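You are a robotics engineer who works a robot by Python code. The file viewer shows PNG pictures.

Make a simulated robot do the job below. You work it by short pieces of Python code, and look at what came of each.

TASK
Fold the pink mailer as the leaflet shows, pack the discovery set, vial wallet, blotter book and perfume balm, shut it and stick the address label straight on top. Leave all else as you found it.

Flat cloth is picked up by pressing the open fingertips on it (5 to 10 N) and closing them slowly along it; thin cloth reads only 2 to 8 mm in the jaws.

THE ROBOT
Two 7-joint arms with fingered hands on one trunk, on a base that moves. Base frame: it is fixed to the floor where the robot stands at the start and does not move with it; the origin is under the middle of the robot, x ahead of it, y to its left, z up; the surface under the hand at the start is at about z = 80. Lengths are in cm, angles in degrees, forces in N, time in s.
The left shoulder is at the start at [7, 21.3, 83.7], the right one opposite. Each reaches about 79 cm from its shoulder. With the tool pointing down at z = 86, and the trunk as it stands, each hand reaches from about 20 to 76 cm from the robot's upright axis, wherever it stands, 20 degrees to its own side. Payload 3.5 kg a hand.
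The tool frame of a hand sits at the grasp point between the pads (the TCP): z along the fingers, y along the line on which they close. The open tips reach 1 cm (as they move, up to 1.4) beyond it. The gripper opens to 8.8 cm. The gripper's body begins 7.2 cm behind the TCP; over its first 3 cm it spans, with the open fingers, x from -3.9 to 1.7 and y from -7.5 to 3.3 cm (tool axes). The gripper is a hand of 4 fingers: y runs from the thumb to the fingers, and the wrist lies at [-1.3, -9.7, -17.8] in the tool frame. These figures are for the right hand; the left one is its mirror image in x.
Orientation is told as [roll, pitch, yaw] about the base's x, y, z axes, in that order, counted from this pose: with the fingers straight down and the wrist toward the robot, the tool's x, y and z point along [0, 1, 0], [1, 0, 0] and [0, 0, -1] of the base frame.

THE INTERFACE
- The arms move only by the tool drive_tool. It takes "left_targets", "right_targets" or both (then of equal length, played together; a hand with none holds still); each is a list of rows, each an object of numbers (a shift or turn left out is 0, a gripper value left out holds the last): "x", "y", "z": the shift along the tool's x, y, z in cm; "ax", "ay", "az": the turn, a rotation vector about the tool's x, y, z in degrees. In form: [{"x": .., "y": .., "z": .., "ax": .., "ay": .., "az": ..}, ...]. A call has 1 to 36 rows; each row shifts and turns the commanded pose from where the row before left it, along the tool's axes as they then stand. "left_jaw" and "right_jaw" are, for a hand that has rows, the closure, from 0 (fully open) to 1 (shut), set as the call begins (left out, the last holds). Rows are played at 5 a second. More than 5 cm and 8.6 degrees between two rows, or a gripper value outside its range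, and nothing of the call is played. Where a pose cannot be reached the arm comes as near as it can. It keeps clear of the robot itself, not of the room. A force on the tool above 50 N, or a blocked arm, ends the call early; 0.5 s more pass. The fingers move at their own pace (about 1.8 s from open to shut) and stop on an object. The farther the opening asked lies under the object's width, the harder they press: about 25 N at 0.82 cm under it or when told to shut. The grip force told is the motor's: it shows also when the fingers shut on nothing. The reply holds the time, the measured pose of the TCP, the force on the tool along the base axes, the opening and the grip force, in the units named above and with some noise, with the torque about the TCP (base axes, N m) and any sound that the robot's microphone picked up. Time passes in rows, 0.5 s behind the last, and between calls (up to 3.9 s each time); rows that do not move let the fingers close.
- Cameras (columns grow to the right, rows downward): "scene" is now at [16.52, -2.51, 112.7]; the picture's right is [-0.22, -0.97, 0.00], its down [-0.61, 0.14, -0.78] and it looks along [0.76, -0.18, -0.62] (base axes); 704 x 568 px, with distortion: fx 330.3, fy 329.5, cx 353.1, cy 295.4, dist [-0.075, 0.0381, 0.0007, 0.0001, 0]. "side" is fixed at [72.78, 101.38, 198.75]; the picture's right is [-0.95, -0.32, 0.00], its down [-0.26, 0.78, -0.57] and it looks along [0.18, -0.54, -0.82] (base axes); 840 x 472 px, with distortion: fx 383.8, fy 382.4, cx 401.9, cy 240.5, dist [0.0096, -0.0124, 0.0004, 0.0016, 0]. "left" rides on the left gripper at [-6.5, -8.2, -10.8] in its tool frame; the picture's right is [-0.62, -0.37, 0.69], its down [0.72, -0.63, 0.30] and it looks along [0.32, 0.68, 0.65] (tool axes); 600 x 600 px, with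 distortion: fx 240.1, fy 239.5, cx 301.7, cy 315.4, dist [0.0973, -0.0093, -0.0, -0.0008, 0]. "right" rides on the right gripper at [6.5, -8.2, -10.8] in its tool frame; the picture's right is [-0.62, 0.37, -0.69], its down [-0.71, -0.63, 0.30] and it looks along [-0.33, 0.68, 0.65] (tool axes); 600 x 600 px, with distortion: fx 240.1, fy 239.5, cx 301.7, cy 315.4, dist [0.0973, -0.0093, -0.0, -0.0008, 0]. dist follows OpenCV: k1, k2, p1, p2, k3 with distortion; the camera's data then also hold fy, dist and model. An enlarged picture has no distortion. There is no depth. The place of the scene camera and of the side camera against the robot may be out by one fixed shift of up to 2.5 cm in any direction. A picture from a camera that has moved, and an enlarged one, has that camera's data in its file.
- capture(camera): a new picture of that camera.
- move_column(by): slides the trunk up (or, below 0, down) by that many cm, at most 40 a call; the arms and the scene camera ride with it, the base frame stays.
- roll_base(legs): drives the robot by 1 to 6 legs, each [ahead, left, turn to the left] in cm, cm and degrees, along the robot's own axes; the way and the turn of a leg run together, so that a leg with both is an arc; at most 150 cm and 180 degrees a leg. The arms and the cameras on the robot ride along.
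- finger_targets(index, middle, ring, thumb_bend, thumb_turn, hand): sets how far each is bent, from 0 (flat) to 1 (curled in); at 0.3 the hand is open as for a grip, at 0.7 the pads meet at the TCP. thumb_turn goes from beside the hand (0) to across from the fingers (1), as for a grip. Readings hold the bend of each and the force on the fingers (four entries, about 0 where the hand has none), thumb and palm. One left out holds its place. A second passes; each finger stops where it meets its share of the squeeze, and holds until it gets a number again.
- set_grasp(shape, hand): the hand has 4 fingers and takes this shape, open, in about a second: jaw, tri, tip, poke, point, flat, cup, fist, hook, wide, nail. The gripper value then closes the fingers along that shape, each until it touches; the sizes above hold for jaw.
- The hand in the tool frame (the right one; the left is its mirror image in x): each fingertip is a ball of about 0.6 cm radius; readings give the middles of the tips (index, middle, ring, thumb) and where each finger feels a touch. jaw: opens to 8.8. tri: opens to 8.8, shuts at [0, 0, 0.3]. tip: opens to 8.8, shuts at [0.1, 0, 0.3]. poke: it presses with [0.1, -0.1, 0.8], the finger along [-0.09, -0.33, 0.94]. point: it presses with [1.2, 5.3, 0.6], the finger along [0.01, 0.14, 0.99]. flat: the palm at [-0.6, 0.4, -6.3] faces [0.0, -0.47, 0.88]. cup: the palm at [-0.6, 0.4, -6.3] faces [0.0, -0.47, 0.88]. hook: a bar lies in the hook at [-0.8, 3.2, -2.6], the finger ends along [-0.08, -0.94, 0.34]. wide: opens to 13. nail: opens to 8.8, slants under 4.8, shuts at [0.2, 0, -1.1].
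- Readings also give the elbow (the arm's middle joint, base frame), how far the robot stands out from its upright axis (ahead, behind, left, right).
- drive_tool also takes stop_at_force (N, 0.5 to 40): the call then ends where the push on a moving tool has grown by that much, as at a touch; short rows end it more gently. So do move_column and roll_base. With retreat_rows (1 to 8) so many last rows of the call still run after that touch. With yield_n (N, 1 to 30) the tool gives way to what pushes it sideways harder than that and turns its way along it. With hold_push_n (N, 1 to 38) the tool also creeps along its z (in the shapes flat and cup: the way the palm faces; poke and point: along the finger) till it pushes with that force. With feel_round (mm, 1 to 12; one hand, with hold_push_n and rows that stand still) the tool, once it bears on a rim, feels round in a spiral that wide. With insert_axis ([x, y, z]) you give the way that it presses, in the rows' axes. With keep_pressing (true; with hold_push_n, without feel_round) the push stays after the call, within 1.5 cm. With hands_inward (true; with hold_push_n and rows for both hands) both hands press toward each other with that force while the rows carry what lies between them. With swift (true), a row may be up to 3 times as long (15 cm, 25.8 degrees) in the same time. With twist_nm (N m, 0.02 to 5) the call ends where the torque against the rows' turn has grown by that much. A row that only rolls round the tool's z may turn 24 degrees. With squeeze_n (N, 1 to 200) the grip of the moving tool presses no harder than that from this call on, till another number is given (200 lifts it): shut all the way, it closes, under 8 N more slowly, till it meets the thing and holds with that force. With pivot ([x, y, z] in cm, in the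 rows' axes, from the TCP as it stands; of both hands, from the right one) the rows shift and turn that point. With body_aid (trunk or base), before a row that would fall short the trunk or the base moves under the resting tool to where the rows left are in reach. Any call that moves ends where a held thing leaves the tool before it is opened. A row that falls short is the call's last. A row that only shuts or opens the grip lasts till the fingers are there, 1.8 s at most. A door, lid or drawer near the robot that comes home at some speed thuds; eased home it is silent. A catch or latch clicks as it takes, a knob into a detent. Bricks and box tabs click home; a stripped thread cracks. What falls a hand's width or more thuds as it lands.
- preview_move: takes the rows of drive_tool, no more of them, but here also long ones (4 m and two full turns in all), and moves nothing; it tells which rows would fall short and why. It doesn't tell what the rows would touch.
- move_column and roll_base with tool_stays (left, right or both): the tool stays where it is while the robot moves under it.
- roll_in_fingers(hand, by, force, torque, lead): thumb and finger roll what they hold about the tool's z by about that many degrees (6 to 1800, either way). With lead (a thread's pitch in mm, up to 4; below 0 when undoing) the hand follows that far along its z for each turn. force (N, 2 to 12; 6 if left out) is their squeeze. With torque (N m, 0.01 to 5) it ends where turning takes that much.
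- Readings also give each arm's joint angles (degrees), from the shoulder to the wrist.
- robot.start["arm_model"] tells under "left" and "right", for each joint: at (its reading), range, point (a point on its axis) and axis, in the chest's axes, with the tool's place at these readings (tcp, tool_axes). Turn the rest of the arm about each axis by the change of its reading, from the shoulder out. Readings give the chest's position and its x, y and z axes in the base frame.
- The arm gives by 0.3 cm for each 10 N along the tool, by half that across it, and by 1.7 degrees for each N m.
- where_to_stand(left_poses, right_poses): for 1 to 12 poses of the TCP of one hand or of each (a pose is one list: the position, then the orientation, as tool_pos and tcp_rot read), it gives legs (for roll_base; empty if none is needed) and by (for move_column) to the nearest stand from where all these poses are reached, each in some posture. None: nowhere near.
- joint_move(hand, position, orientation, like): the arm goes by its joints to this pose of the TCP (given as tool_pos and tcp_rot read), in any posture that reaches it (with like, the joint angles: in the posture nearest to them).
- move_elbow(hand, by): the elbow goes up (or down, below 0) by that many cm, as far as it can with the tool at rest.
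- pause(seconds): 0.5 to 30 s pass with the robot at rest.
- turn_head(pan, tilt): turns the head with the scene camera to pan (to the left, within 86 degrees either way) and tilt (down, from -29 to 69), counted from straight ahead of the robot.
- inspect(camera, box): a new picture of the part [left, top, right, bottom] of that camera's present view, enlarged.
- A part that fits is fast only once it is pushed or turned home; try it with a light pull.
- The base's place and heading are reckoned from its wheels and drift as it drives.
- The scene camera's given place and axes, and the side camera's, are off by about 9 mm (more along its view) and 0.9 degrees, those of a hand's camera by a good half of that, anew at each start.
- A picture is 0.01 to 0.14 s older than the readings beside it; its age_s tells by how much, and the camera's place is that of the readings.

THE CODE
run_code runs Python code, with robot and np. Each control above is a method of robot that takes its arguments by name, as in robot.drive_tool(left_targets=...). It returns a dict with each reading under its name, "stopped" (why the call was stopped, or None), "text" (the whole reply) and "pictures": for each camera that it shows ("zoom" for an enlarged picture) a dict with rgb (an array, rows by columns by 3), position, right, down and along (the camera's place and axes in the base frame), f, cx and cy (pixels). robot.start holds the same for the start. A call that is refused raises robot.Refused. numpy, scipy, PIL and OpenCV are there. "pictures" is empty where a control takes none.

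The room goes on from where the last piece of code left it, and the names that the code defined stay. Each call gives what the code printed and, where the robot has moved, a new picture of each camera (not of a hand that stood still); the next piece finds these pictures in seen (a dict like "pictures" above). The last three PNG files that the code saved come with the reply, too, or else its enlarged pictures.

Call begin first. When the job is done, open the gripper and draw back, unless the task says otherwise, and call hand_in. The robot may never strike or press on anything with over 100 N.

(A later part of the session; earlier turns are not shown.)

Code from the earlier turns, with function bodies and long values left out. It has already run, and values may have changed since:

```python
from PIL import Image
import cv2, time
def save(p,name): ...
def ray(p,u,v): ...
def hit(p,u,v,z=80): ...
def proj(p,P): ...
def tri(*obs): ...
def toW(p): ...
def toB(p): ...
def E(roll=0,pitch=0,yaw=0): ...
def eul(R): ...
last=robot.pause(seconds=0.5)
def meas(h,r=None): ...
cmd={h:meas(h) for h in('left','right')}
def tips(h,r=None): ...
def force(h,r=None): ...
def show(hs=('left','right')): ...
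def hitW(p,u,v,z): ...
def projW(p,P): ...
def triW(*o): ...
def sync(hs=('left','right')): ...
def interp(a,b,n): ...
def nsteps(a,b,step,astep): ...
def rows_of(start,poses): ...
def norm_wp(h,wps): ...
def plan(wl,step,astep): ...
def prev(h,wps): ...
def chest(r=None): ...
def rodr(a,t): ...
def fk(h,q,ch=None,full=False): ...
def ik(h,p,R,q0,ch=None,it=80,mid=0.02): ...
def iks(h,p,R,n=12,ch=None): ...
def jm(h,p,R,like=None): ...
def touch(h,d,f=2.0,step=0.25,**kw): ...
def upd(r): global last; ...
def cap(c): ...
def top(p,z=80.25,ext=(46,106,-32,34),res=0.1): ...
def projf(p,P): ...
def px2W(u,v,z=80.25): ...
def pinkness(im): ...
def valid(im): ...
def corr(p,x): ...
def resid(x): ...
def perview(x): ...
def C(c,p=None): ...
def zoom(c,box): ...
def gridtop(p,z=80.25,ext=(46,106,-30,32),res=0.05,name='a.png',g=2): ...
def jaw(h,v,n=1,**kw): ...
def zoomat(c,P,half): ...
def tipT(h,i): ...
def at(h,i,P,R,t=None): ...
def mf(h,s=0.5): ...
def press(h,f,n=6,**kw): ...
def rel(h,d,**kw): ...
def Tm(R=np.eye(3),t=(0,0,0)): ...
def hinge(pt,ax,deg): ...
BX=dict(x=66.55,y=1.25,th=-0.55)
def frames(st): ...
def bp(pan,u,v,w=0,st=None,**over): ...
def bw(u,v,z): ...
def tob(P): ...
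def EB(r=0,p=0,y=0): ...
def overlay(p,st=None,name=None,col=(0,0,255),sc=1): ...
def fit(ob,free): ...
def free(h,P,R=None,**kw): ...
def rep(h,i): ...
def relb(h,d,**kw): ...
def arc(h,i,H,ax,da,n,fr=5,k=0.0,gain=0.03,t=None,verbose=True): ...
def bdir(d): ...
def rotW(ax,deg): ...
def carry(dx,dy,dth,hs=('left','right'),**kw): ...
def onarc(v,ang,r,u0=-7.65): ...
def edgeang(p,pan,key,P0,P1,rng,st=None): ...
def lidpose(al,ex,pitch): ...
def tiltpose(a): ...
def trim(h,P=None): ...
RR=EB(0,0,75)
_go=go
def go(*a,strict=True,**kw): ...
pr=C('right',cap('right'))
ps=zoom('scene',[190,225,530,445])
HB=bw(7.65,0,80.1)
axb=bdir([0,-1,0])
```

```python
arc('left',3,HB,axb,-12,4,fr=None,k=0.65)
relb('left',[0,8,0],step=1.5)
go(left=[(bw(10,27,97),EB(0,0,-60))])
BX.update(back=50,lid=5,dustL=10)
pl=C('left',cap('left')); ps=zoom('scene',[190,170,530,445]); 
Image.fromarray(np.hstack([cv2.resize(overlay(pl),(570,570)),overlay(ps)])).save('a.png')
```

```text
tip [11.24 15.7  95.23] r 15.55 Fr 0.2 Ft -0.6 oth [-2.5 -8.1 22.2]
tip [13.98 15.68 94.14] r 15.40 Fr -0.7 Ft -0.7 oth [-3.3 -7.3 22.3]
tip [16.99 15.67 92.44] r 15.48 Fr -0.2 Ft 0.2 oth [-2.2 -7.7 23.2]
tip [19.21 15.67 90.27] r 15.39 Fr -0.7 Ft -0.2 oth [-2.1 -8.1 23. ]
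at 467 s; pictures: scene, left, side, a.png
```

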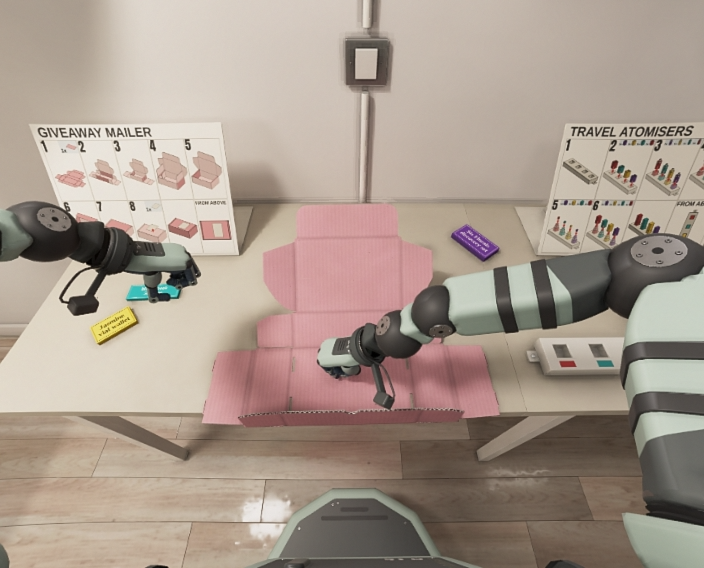

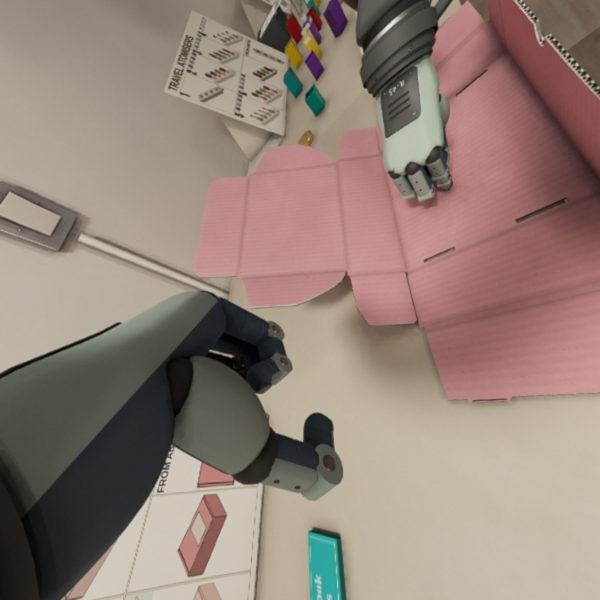

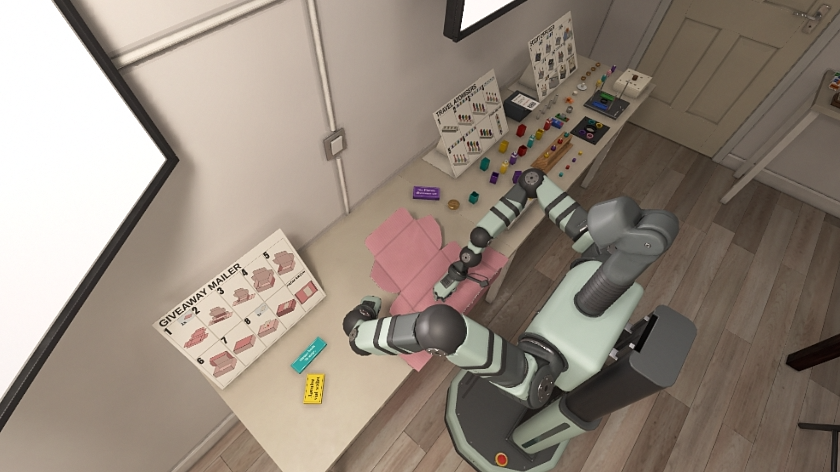

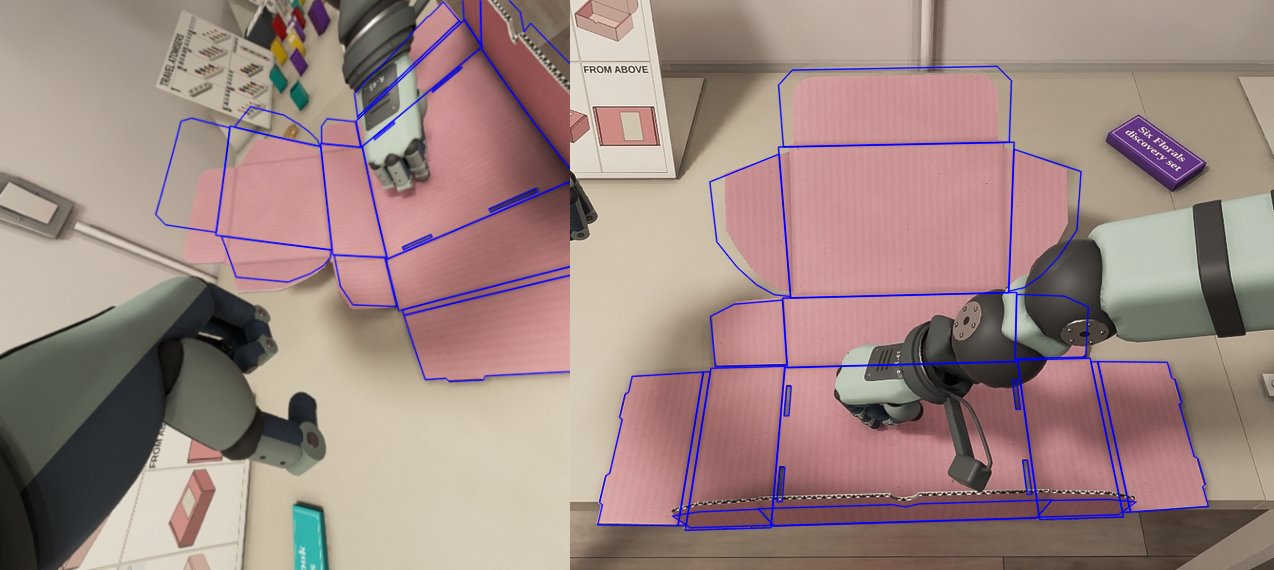

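```python
fit([(pl,'back',15,10.75,(346,272)),(pl,'lid',29.85,10.75,(238,277)),(pl,'lid',29.85,-10.75,(249,176)),(pl,'dustL',27,17.1,(248,307)),(pl,'beL',13.3,18.75,(369,324)),(pl,'front',-14.95,1.05,(544,36))],['back','lid','dustL','front'])
go(right=[cmd['right'][0]+[0,0,8]],quiet=True); sync('right')
go(right=[at('right',0,bw(-0.5,-23.5,88),RR),at('right',0,bw(-0.5,-23.5,81.4),RR)]); press('right',20,8); rep('right',0)
upd(robot.set_grasp(shape='point',hand='left')); tp=tipT('left',0); print(tp)
ed=tob(bp('tuck',36.55,0)); print(ed)
RLp=EB(0,12,-8)
go(left=[at('left',0,bw(14,20,108),EB(0,0,-30)),at('left',0,bw(ed[0]+1.8,-2,105),RLp),at('left',0,bw(ed[0]+1.8,-2,ed[2]-2.3),RLp)]); rep('left',0); print(last['left_joint angles'])
```

```text
{'back': 36.71, 'lid': 0.54, 'dustL': 23.1, 'front': 91.96} res [ 0.12 -0.15  0.05  0.3   0.09 -0.19  0.21 -0.07 -0.12  0.13 -0.07 -0.08]
F [-3.7  3.9 21.7] tip [ -0.3  -23.85  80.96] ff [21.1, 0.0, 0.0, 0.1, 0.1, 0.1] | other F [-0.5 -0.2 -0.8]
[-1.13  5.42 -0.11]
[30.7   0.   97.64]
F [-0.   0.5  1.3] tip [32.36 -2.12 95.14] ff [0.0, 0.1, 0.1, 0.0, 0.0, 0.1] | other F [ 3.9  4.  15.1]
[118.0, -19.6, 2.8, 48.9, -1.1, -42.9, 14.3]
at 480 s; pictures: scene, right, left, side
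```

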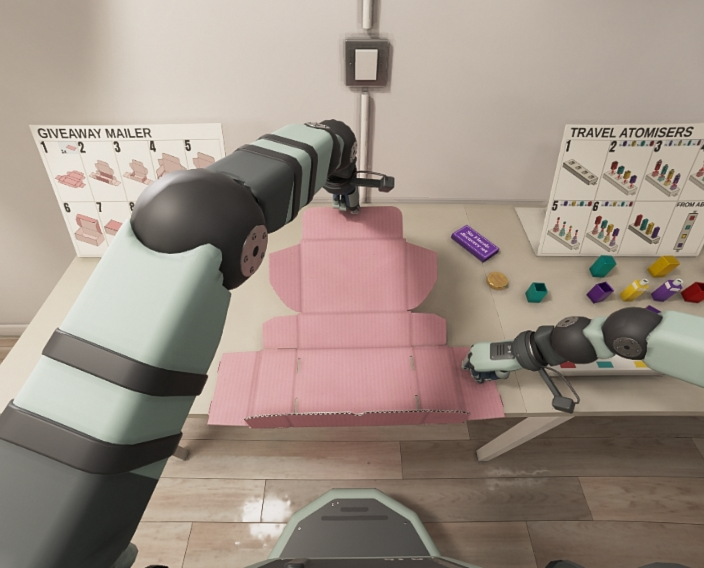

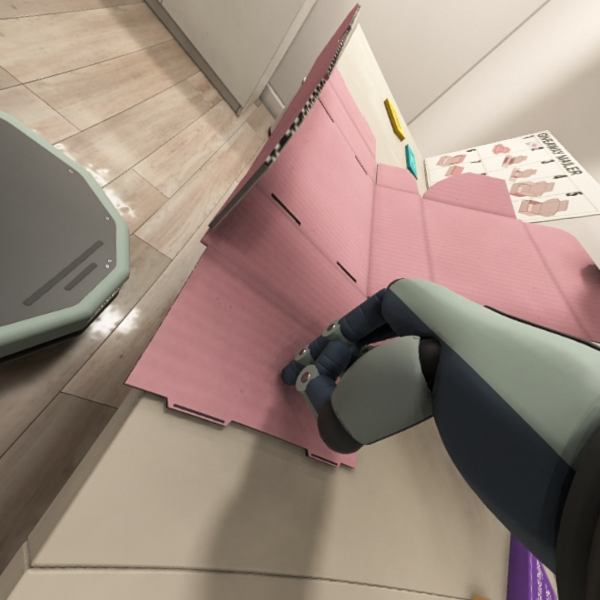

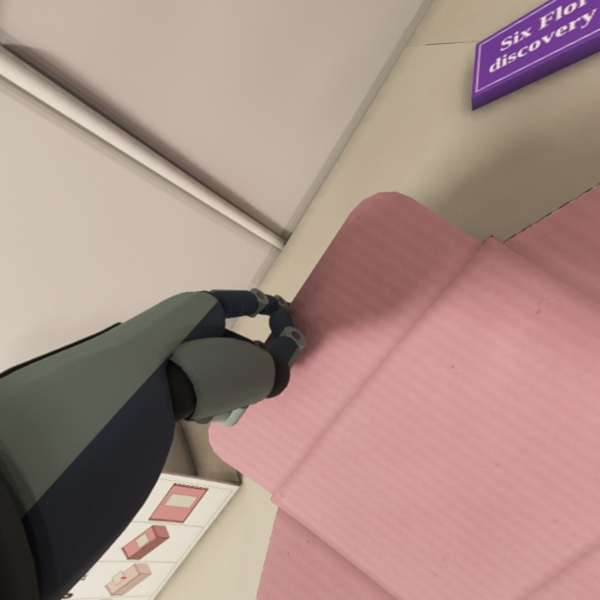

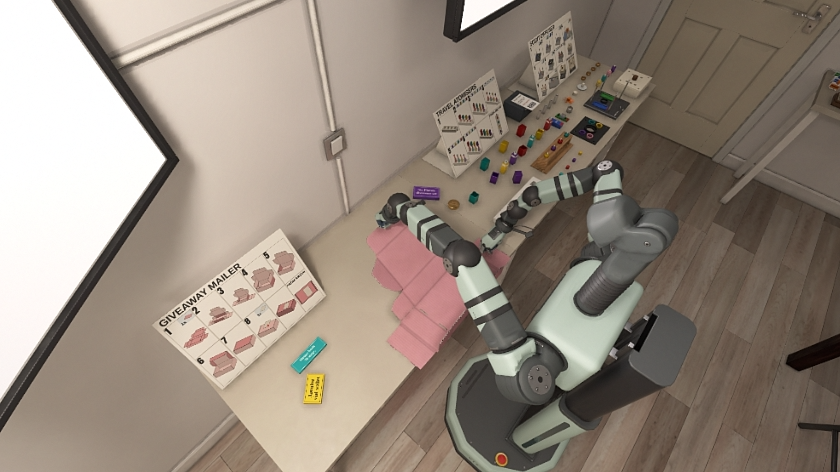

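```python
print(last['left_fingertips'])
pr=C('right')
fit([(pr,'base',-4.05,-11.22,(286,209)),(pr,'base',4.05,-11.22,(346,272)),(pr,'base',-4.05,11.22,(328,113)),(pr,'inR',-7.12,-27,(125,383))],['x','y','th'])
def lidtip(al,v=-2,R=28.6,ov=2.1):
    a=np.radians(al); d=np.array([np.cos(a),np.sin(a)]); n=np.array([np.sin(a),-np.cos(a)]); h=np.array([7.65,80.1])
    A=h+R*d+np.array([0.6,-ov]); B=h+(R-ov)*d+0.7*n
    w=np.clip((al-70)/25,0,1); q=A*(1-w)+B*w
    return bw(q[0],v,q[1])
for seg in ((40,44,48,52,56),(61,66,71,76),(81,86,91,96,101)):
    go(left=[at('left',0,lidtip(a),RLp,tp) for a in seg],step=1.3,hold=1); rep('left',0)
```

```text
[[-1.2, 5.29, -0.04], [0.82, -0.63, -4.85], [2.06, -0.7, -5.31], [-1.51, 2.61, -2.3]]
{'x': 52.88, 'y': 0.03, 'th': 0.38} res [ 0.16  0.13  0.16  0.1  -0.03 -0.11 -0.11 -0.11]
  off left [-0.42  0.01 -0.04] 0.2
F [ 0.6  0.6 -0.6] tip [ 23.59  -1.92 101.61] ff [0.3, 0.1, 0.0, 0.0, 0.1, 0.0] | other F [-0.2  3.3 19.1]
F [-0.1  0.3 -0.3] tip [ 14.5   -1.87 105.61] ff [0.4, 0.0, 0.0, 0.1, 0.0, 0.0] | other F [ 0.4  1.8 20.1]
F [-0.3  1.5 -0.3] tip [  2.83  -1.74 106.15] ff [0.7, 0.0, 0.0, 0.0, 0.1, 0.0] | other F [-0.5  2.  20.3]
at 489 s; pictures: scene, left, side
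```

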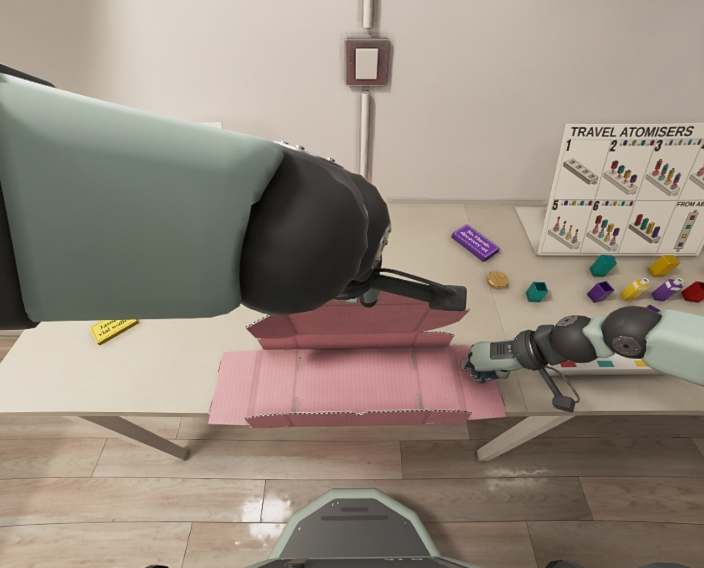

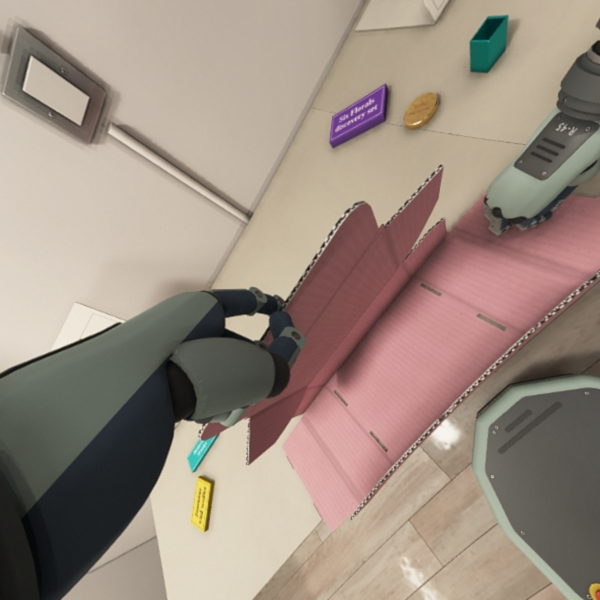

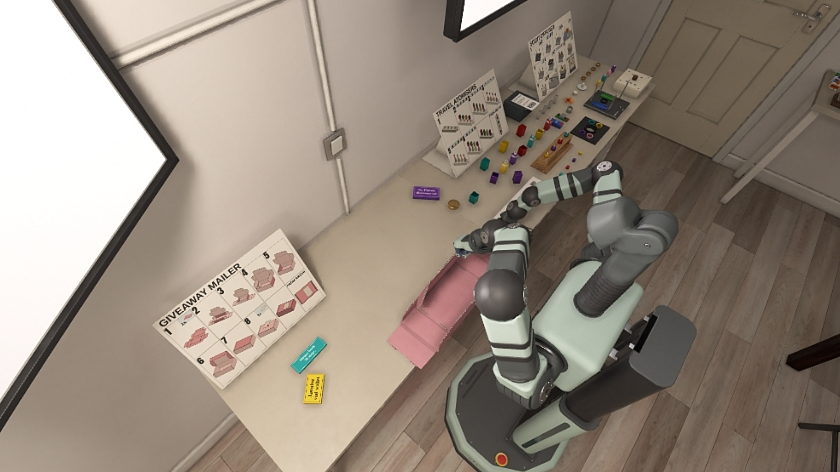

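```python
upd(robot.roll_base(legs=[[-11,0,0]],tool_stays='both')); sync('left'); rep('left',0); rep('right',0); print(toW(last['chest position']))
if force('right')[2]<12: sync('right'); press('right',20,6)
for seg in ((106,111,116,121),(126,131,136,141)):
    go(left=[at('left',0,lidtip(a),EB(0,12+(a-100)*0.3,-15),tp) for a in seg],step=1.3,hold=1); rep('left',0)
pr=C('right',cap('right')); overlay(pr,{**BX,'back':130,'lid':12,'tuck':3},name='a.png'); print(last['left_joint angles'])
```

```text
F [-0.2 -0.3 -0.2] tip [  3.    -1.72 106.3 ] ff [0.4, 0.0, 0.0, 0.0, 0.0, 0.1] | other F [-3.4  3.  19.8]
F [-3.4  3.  19.8] tip [ -0.18 -24.11  81.03] ff [20.6, 0.0, 0.0, 0.0, 0.0, 0.0] | other F [-0.2 -0.3 -0.2]
[  3.81   0.3  113.66]
F [ 0.8 -0.   0.5] tip [ -5.51  -2.1  103.11] ff [0.6, 0.1, 0.1, 0.0, 0.0, 0.0] | other F [-2.7  3.3 21.2]
F [ 1.  -0.3  0.2] tip [-12.71  -1.99  97.22] ff [0.9, 0.0, 0.0, 0.0, 0.1, 0.0] | other F [-2.3  3.4 20.7]
[148.1, 5.2, 61.4, 125.5, 42.2, -23.1, 15.5]
at 497 s; pictures: scene, left, side, a.png
```

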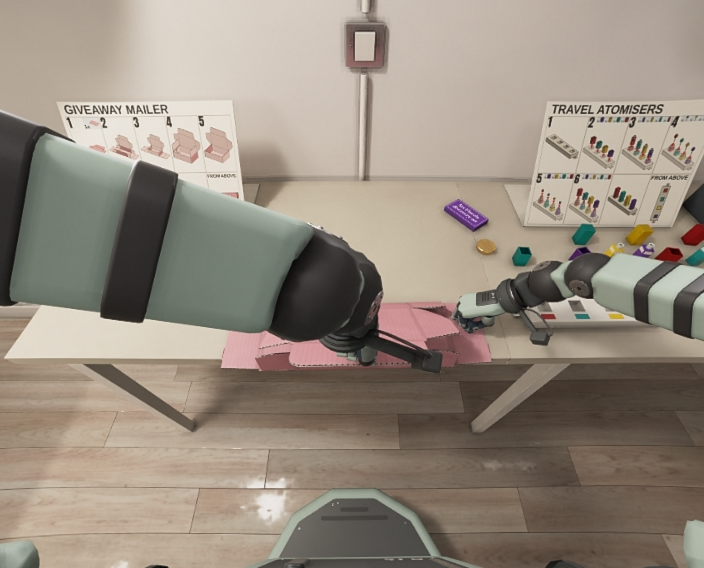

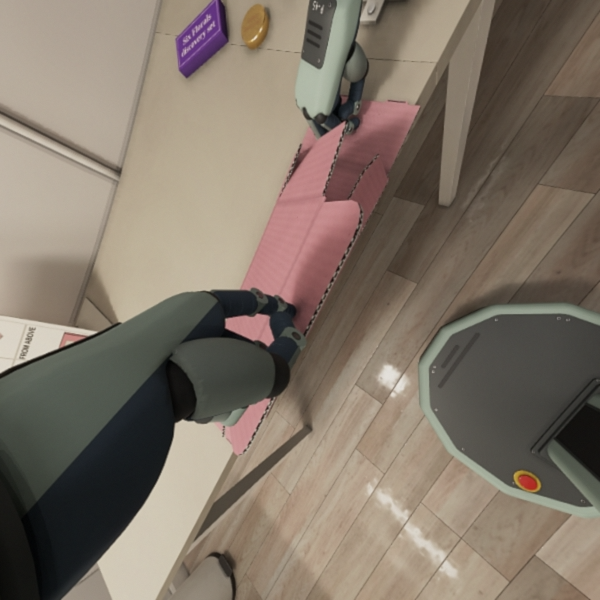

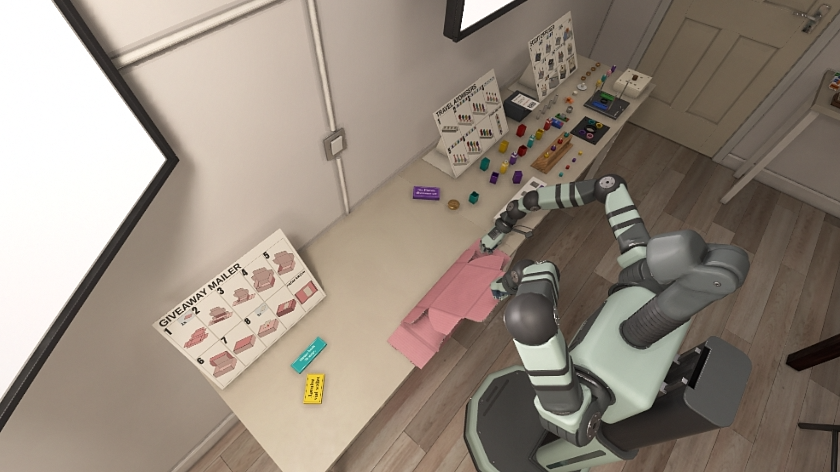

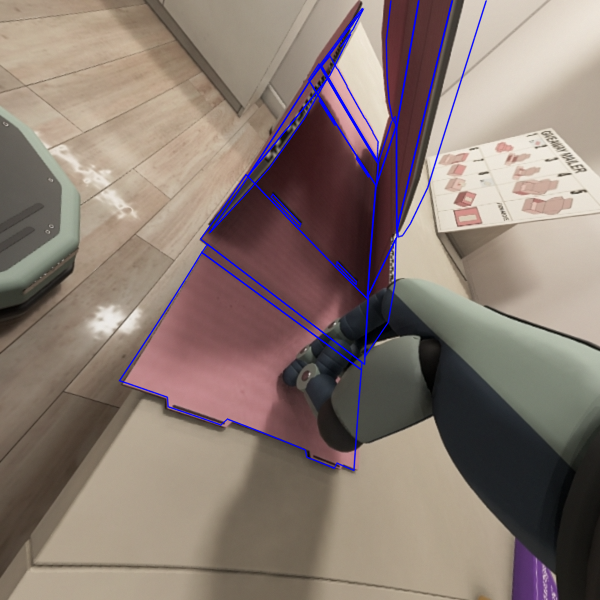

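```python
for a in (144,147,150,152.5):
    go(left=[at('left',0,lidtip(a),EB(0,12+(a-100)*0.3,-15),tp)],step=0.8,hold=2); rep('left',0)
pr=C('right',cap('right')); overlay(pr,{**BX,'back':140,'lid':16,'tuck':4},name='a.png')
```

```text
F [1.5 0.8 0.5] tip [-13.65  -2.02  96.06] ff [0.7, 0.1, 0.0, 0.1, 0.0, 0.0] | other F [-3.5  2.5 19.3]
F [0.7 0.6 1.3] tip [-14.23  -2.09  95.05] ff [1.0, 0.0, 0.1, 0.0, 0.0, 0.0] | other F [-2.4  2.8 20.3]
F [ 1.6 -0.1  0.8] tip [-15.1   -2.25  93.74] ff [1.1, 0.0, 0.1, 0.0, 0.0, 0.1] | other F [-2.3  4.2 20.1]
F [ 1.  -0.5  0.9] tip [-15.57  -2.14  92.79] ff [1.3, 0.0, 0.0, 0.0, 0.0, 0.1] | other F [-3.3  2.2 19.3]
at 502 s; pictures: scene, left, side, a.png
```

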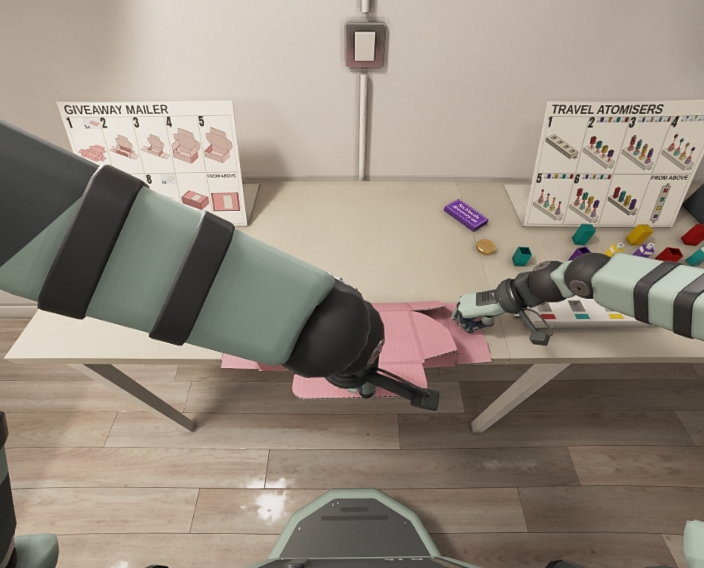

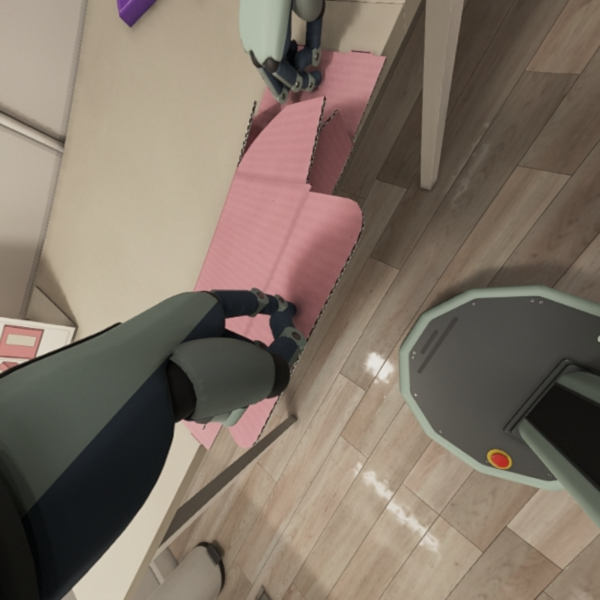

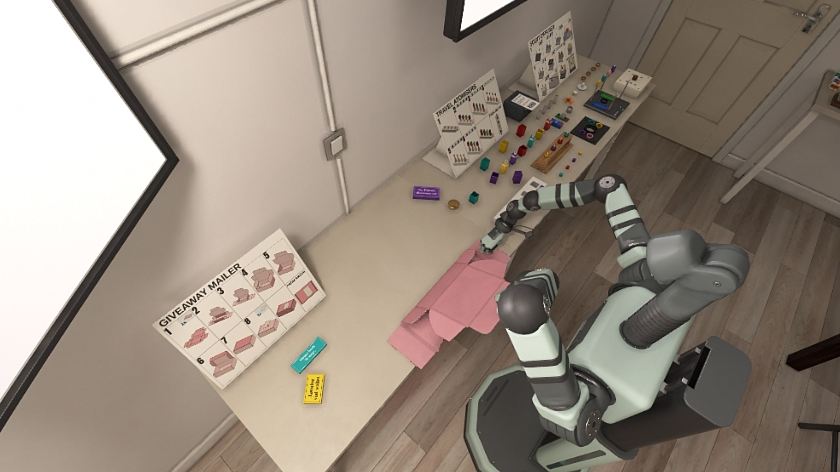

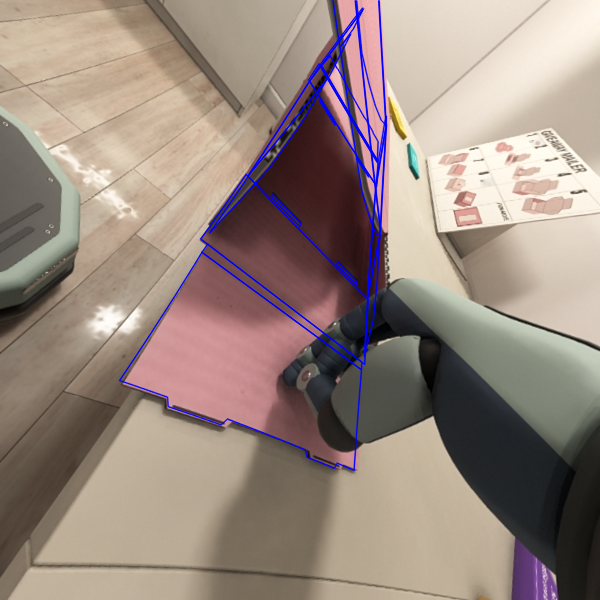

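```python
go(left=[at('left',0,lidtip(a),EB(0,12+max(a-100,0)*0.3,-15),tp) for a in(146,138,130,122,114,106,98,90,84)],step=1.6)
go(left=[cmd['left'][0]+[1,0,5],(bw(-5,26,108),EB(0,0,-50)),(bw(-3,29,96),EB(0,0,-65))])
BX.update(back=88,lid=8,tuck=1)
pl=C('left',cap('left')); ps=zoom('scene',[200,170,520,400]); 
Image.fromarray(np.hstack([cv2.resize(overlay(pl),(570,570)),overlay(ps)])).save('a.png')
```

```text
at 511 s; pictures: scene, left, side, a.png
```

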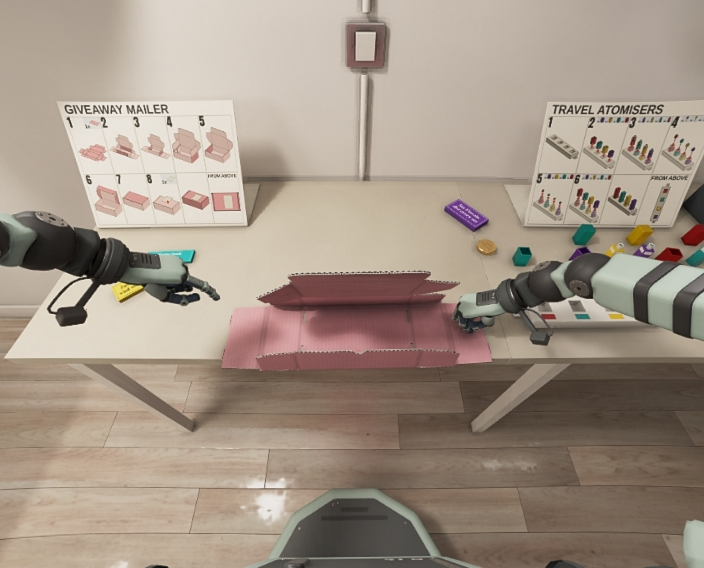

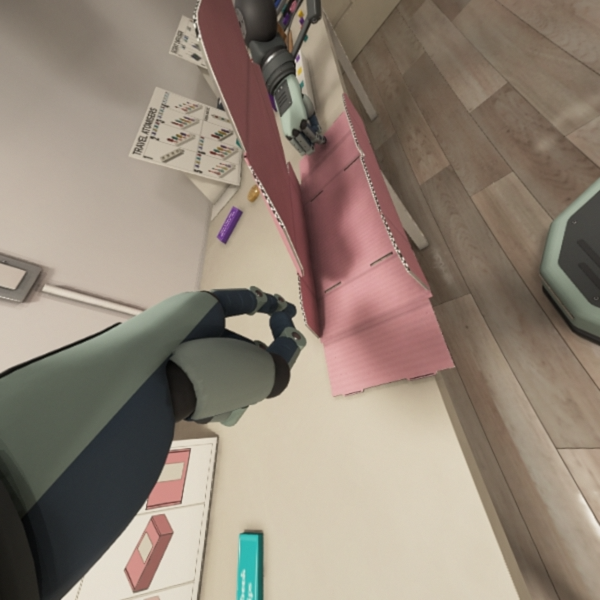

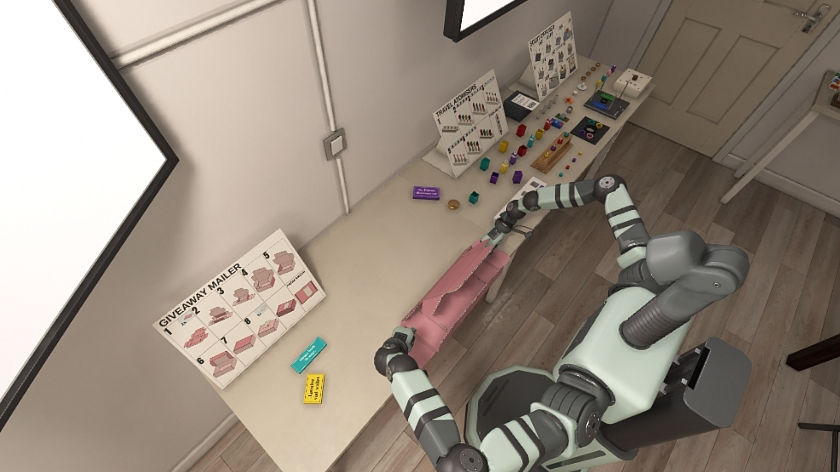

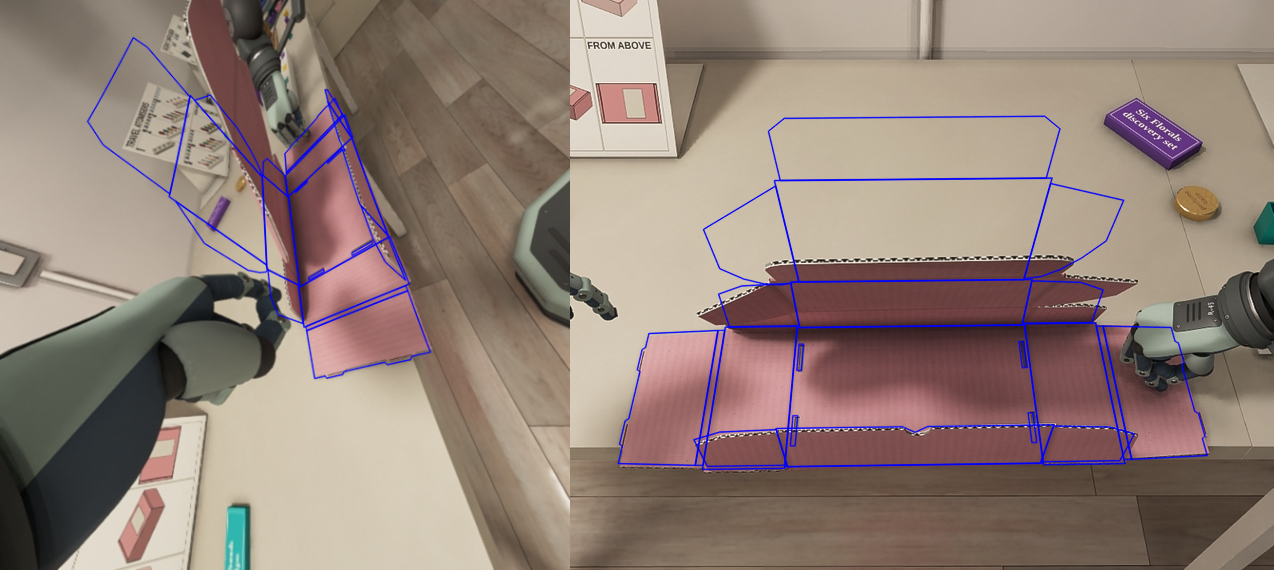

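```python
BX.update(back=108,lid=8,tuck=1)
fit([(ps,'tuck',36.55,9,(212,260)),(ps,'tuck',36.55,-9,(488,257)),(ps,'dustR',27,-17.1,(567,282)),(ps,'beR',13.3,-18.75,(535,307)),(ps,'dustL',27,17.1,(128,313)),(pl,'lid',29.85,10.75,(245,152))],['back','lid','tuck','dustL'])
a=overlay(pl)
upd(robot.pause(seconds=20))
pl=C('left',cap('left')); 
Image.fromarray(np.hstack([a,overlay(pl)])).save('a.png')
```

```text
{'back': 109.51, 'lid': 8.91, 'tuck': -2.05, 'dustL': 18.28} res [-0.39 -0.01  0.02 -0.   -0.13  0.11  0.07  0.17 -0.22  0.07  0.16  0.82]
at 531 s; pictures: scene, side, a.png
```

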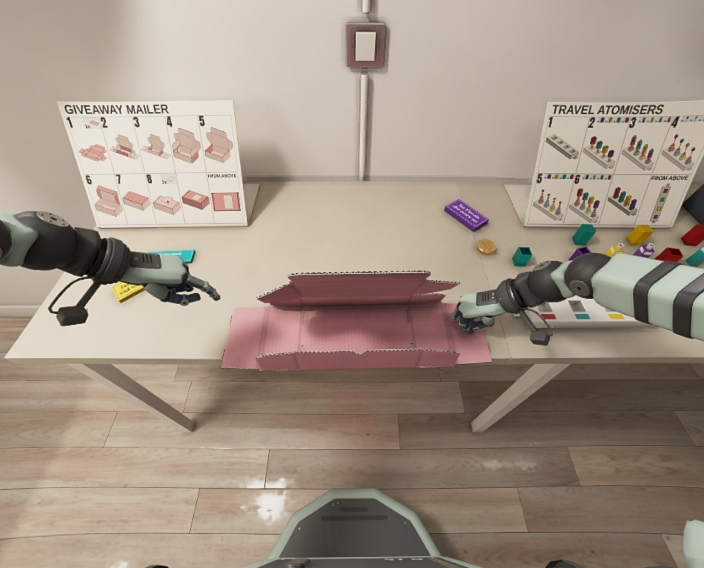

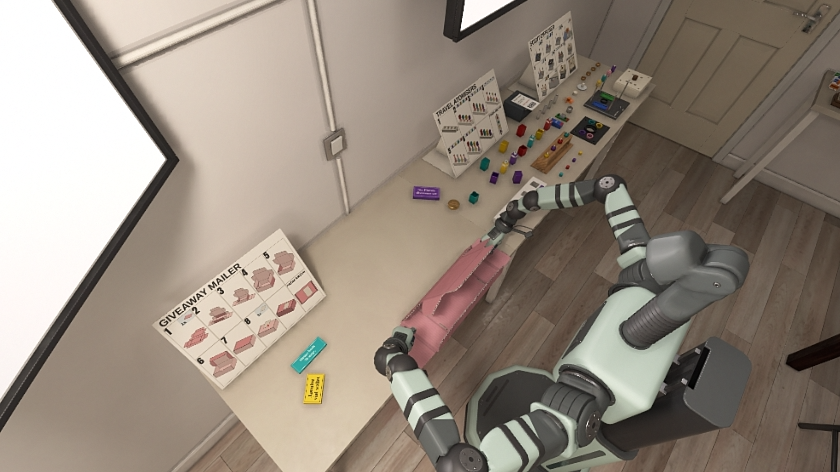

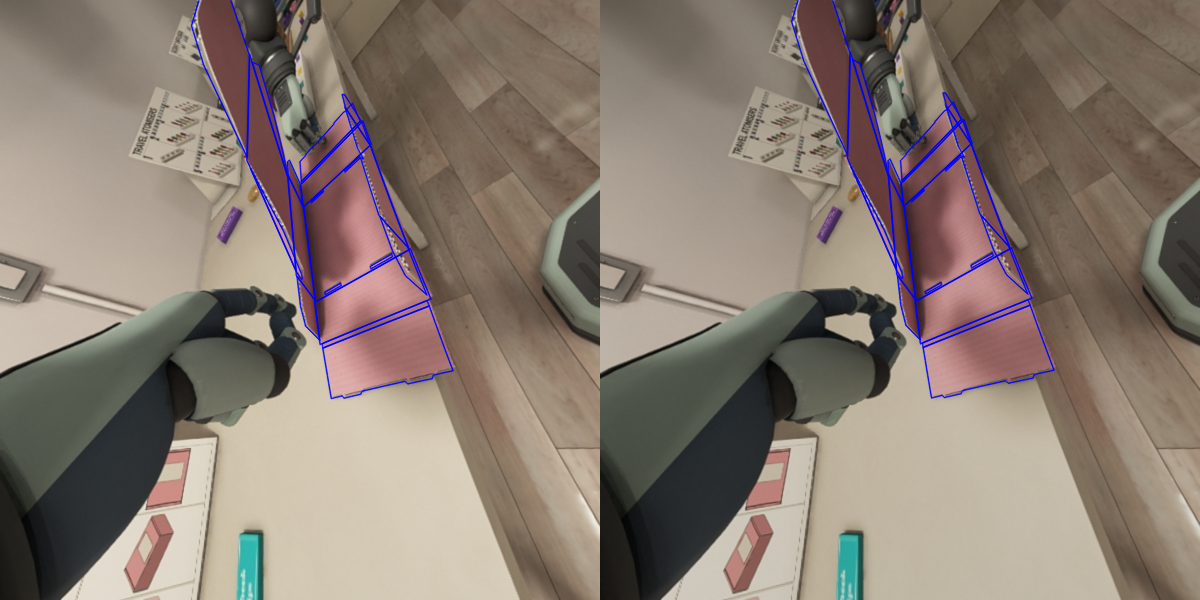

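```python
upd(robot.set_grasp(shape='point',hand='left'))
def lidin(al,v=0,r=24.5):
    a=np.radians(al); return bw(7.65+r*np.cos(a)-0.7*np.sin(a),v,80.1+r*np.sin(a)+0.7*np.cos(a))
RLq=EB(0,-30,-20)
go(left=[at('left',0,bw(-12,24,103),EB(0,-15,-40),tp),at('left',0,lidin(128),RLq,tp)]); rep('left',0); print(last['left_joint angles'])
for seg in((120,112,104,96),(88,80,72)):
    go(left=[at('left',0,lidin(a),RLq,tp) for a in seg],step=1.5,hold=2); rep('left',0)
go(left=[at('left',0,lidin(a),RLq,tp) for a in (80,88,96,104,112,120,128)],step=1.5)
pr=C('right',cap('right')); ps=zoom('scene',[200,170,520,400]); BX.update(back=90,lid=4,tuck=0)
Image.fromarray(np.hstack([cv2.resize(overlay(pr),(570,570)),overlay(ps)])).save('a.png')
```

```text
>> left hand out of reach, approached as far as the arm can: row 6 (row 6: joint 4 at its end (1 is at the shoulder); short by 3.1 cm and 3.0 degrees)
Traceback (most recent call last):
  File "code59", line 6, in <module>
    go(left=[at('left',0,bw(-12,24,103),EB(0,-15,-40),tp),at('left',0,lidin(128),RLq,tp)]); rep('left',0); print(last['left_joint angles'])
    ~~^^^^^^^^^^^^^^^^^^^^^^^^^^^^^^^^^^^^^^^^^^^^^^^^^^^^^^^^^^^^^^^^^^^^^^^^^^^^^^^^^^^^
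  File "code49", line 5, in go
    if strict and ('out of reach' in r['text'] or (r['stopped'] and 'stop_at_force' not in kw)): raise RuntimeError('move fell short')
                                                                                                 ^^^^^^^^^^^^^^^^^^^^^^^^^^^^^^^^^^^^^
RuntimeError: move fell short
at 534 s; pictures: scene, left, side
```

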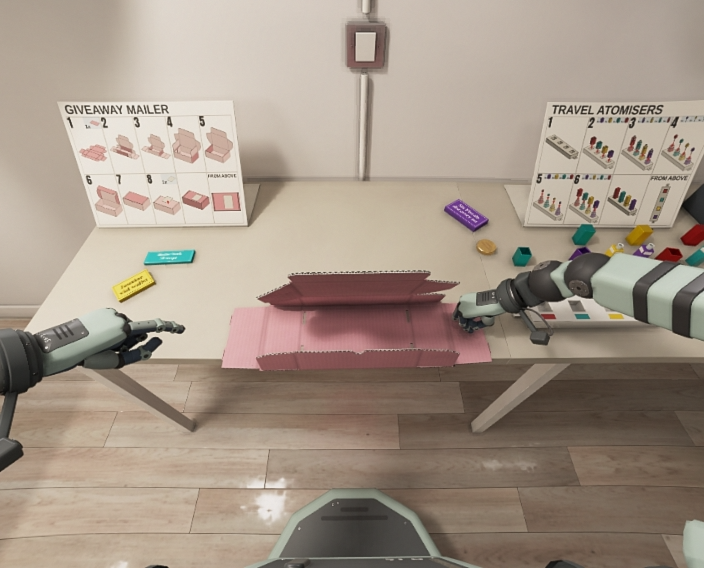

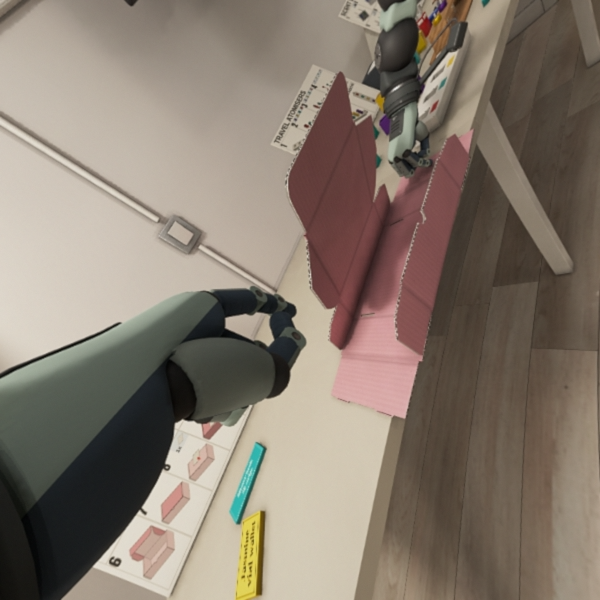

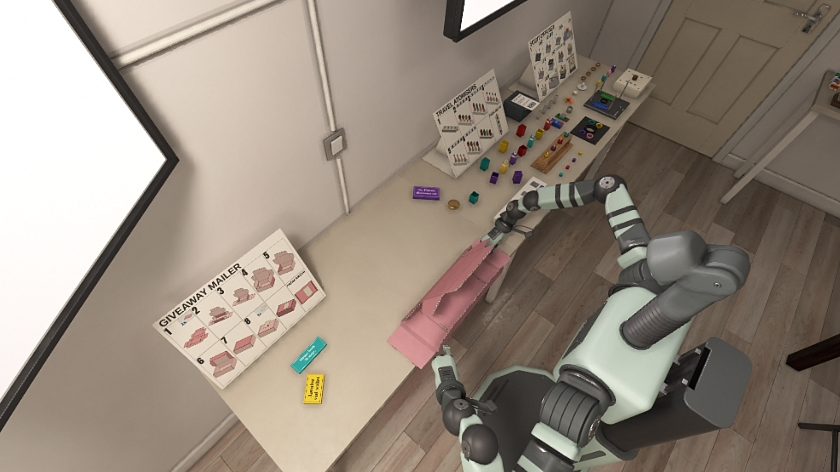

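```python
def lidin(al,v=0,R=28.8,ov=2.4):
    a=np.radians(al); d=np.array([np.cos(a),np.sin(a)]); n=np.array([np.sin(a),-np.cos(a)]); h=np.array([7.65,80.1])
    A=h+R*d+np.array([-0.5,-ov]); B=h+(R-ov)*d-0.7*n
    w=np.clip((105-al)/25,0,1); q=A*(1-w)+B*w
    return bw(q[0],v,q[1])
RLq=EB(0,5,-15)
go(left=[at('left',0,bw(-8,18,111),EB(0,5,-30),tp),at('left',0,bw(-8,0,111),RLq,tp),at('left',0,lidin(122),RLq,tp)]); rep('left',0); print(last['left_joint angles'])
for seg in((115,108,102,96),(88,80,72)):
    go(left=[at('left',0,lidin(a),RLq,tp) for a in seg],step=1.5,hold=2); rep('left',0)
go(left=[at('left',0,lidin(a),RLq,tp) for a in (80,88,96,104,112,120)],step=1.5)
pr=C('right',cap('right')); ps=zoom('scene',[200,170,520,400]); BX.update(back=90,lid=4,tuck=0)
Image.fromarray(np.hstack([cv2.resize(overlay(pr),(570,570)),overlay(ps)])).save('a.png')
```

```text
F [-0.7 -0.4  0.4] tip [ -8.22  -0.23 102.06] ff [0.0, 0.1, 0.0, 0.0, 0.0, 0.1] | other F [-3.8  0.2 23.3]
[141.5, 16.1, 74.9, 133.0, 63.0, -4.9, 13.9]
F [ 0.2 -0.1  0.2] tip [  3.9    0.08 106.24] ff [0.0, 0.1, 0.0, 0.0, 0.0, 0.0] | other F [-2.5  3.2 20.2]
F [-0.4 -0.5  0. ] tip [ 15.     0.19 105.35] ff [0.2, 0.0, 0.0, 0.0, 0.0, 0.1] | other F [-1.7  2.3 20.4]
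at 548 s; pictures: scene, left, side, a.png
```

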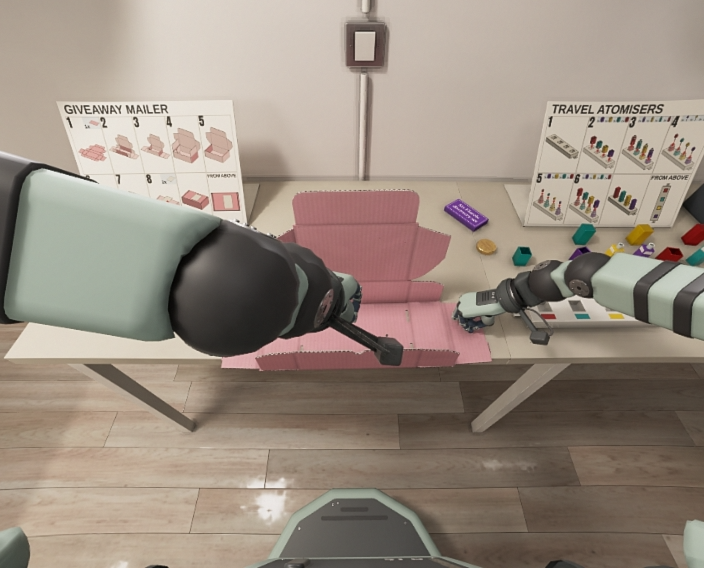

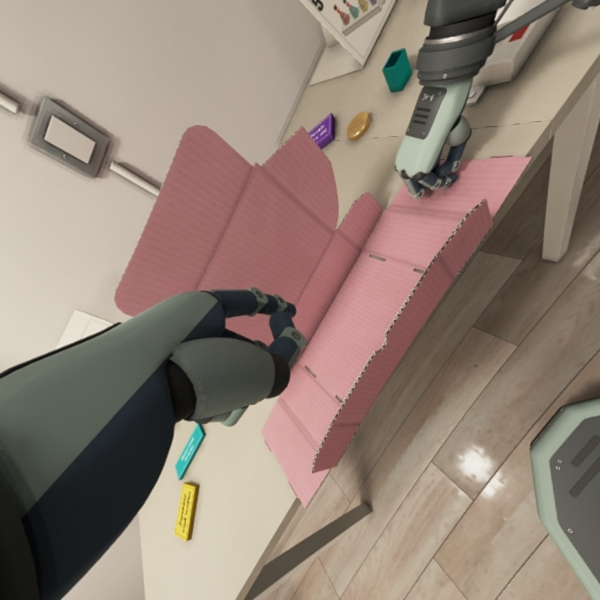

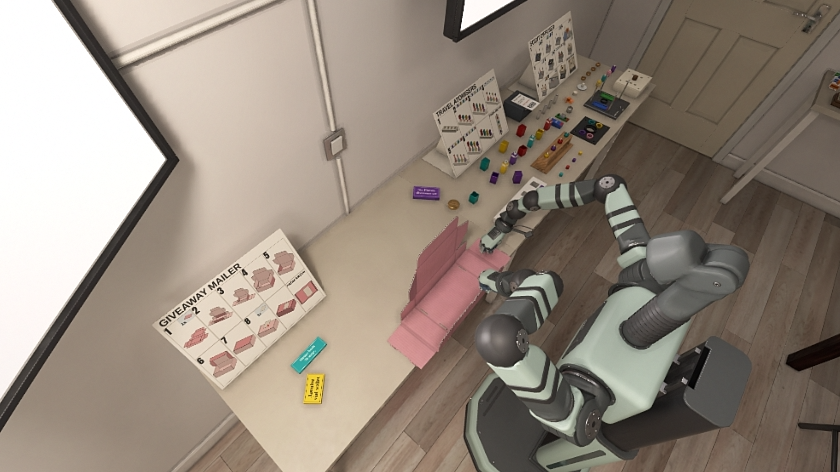

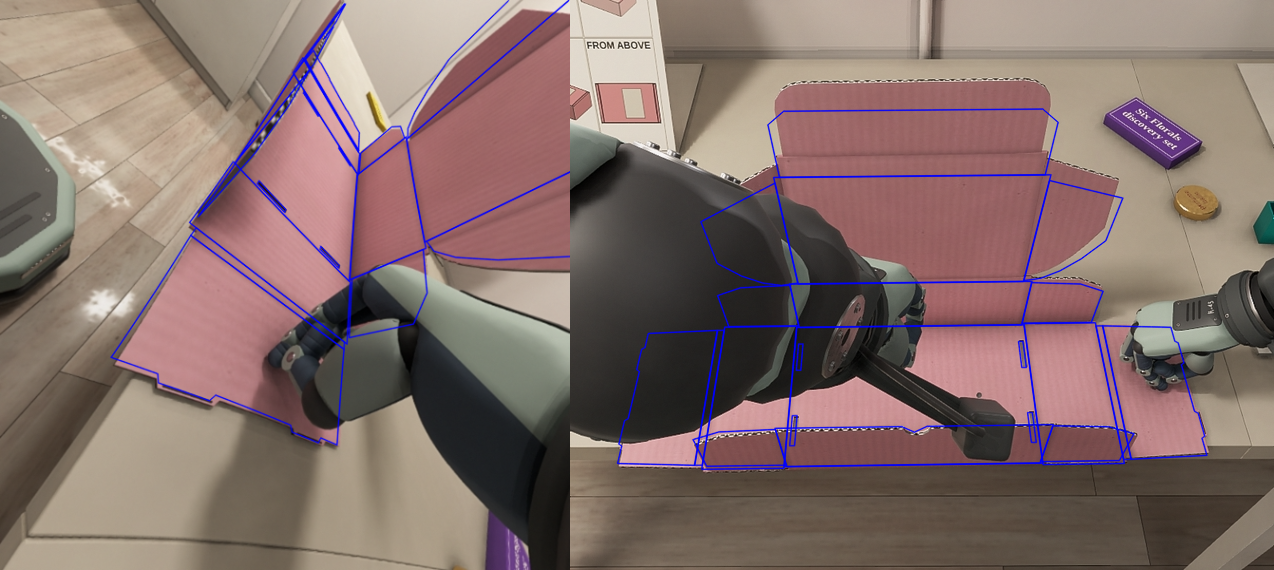

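```python
pl=C('left')
fit([(ps,'tuck',36.55,9,(218,81)),(ps,'tuck',36.55,-9,(466,80)),(ps,'dustR',27,-17.1,(549,179)),(ps,'beR',13.3,-18.75,(531,286)),(pl,'lid',29.85,-10.75,(254,164)),(pl,'lid',15.1,-10.75,(334,232)),(pl,'dustR',27,-17.1,(304,126)),(pl,'base',4.05,-11.22,(378,257)),(pl,'base',4.05,11.22,(310,372)),(pl,'inR',-7.12,-27,(531,156))],['x','y','th','back','lid','tuck'])
go(left=[at('left',0,bw(-8,16,104),EB(0,0,-45),tp),(bw(-2,27,97),EB(0,0,-70))],right=[cmd['right'][0]+[0,0,11]],quiet=True); sync()
upd(robot.set_grasp(shape='poke',hand='left'))
RR=EB(0,0,80)
go(right=[at('right',0,bw(-0.5,-4,91),RR),at('right',0,bw(-0.5,-4,81.4),RR)]); press('right',15,8); rep('right',0)
TP={'left':np.array([-0.15,-0.1,0.2]),'right':np.array([0.15,-0.05,0.2])}
def earpose(h,which,phi,r=6.2,z=84.5):
    s=1 if h=='left' else -1; f=np.radians(phi); g=-1 if which=='front' else 1
    u=g*(7.65-r*np.sin(f)+0.75*np.cos(f)); v=s*(11.55+r*np.cos(f)+0.75*np.sin(f))
    if which=='back':
        R=rodr(bdir([0,1,0]),np.radians(-18))@EB(0,-30*np.clip((85-phi)/60,0,1),-88*s)
    else: R=EB(0,-10*np.clip((85-phi)/60,0,1),-75*s)
    return at(h,0,bw(u,v,z),R,TP[h])
p,R=earpose('left','back',-18)
go(left=[(p+bdir([0,9,4]),R),(p+bdir([0,5,0]),R),(p,R)],step=2); rep('left',0); print(last['left_joint angles'])
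```

```text
{'x': 52.91, 'y': -0.09, 'th': 1.21, 'back': 86.89, 'lid': 0.24, 'tuck': -2.16} res [-0.09  0.12  0.02 -0.13 -0.14  0.03  0.06 -0.01  0.36 -0.17  0.01  0.16 -0.32 -0.08 -0.17  0.1   0.12 -0.17  0.08  0.05]
F [-1.9  2.7 16.5] tip [-0.46 -4.56 80.9 ] ff [16.0, 0.1, 0.0, 0.0, 0.0, 0.0] | other F [1.4 0.2 0.4]
F [ 0.4 -1.   0.2] tip [10.06 17.13 84.65] ff [0.0, 0.1, 0.0, 0.0, 0.0, 0.0] | other F [-2.  -0.4 17.6]
[80.5, 42.0, 68.0, 59.7, -0.5, -56.8, -128.6]
at 562 s; pictures: scene, right, left, side
```

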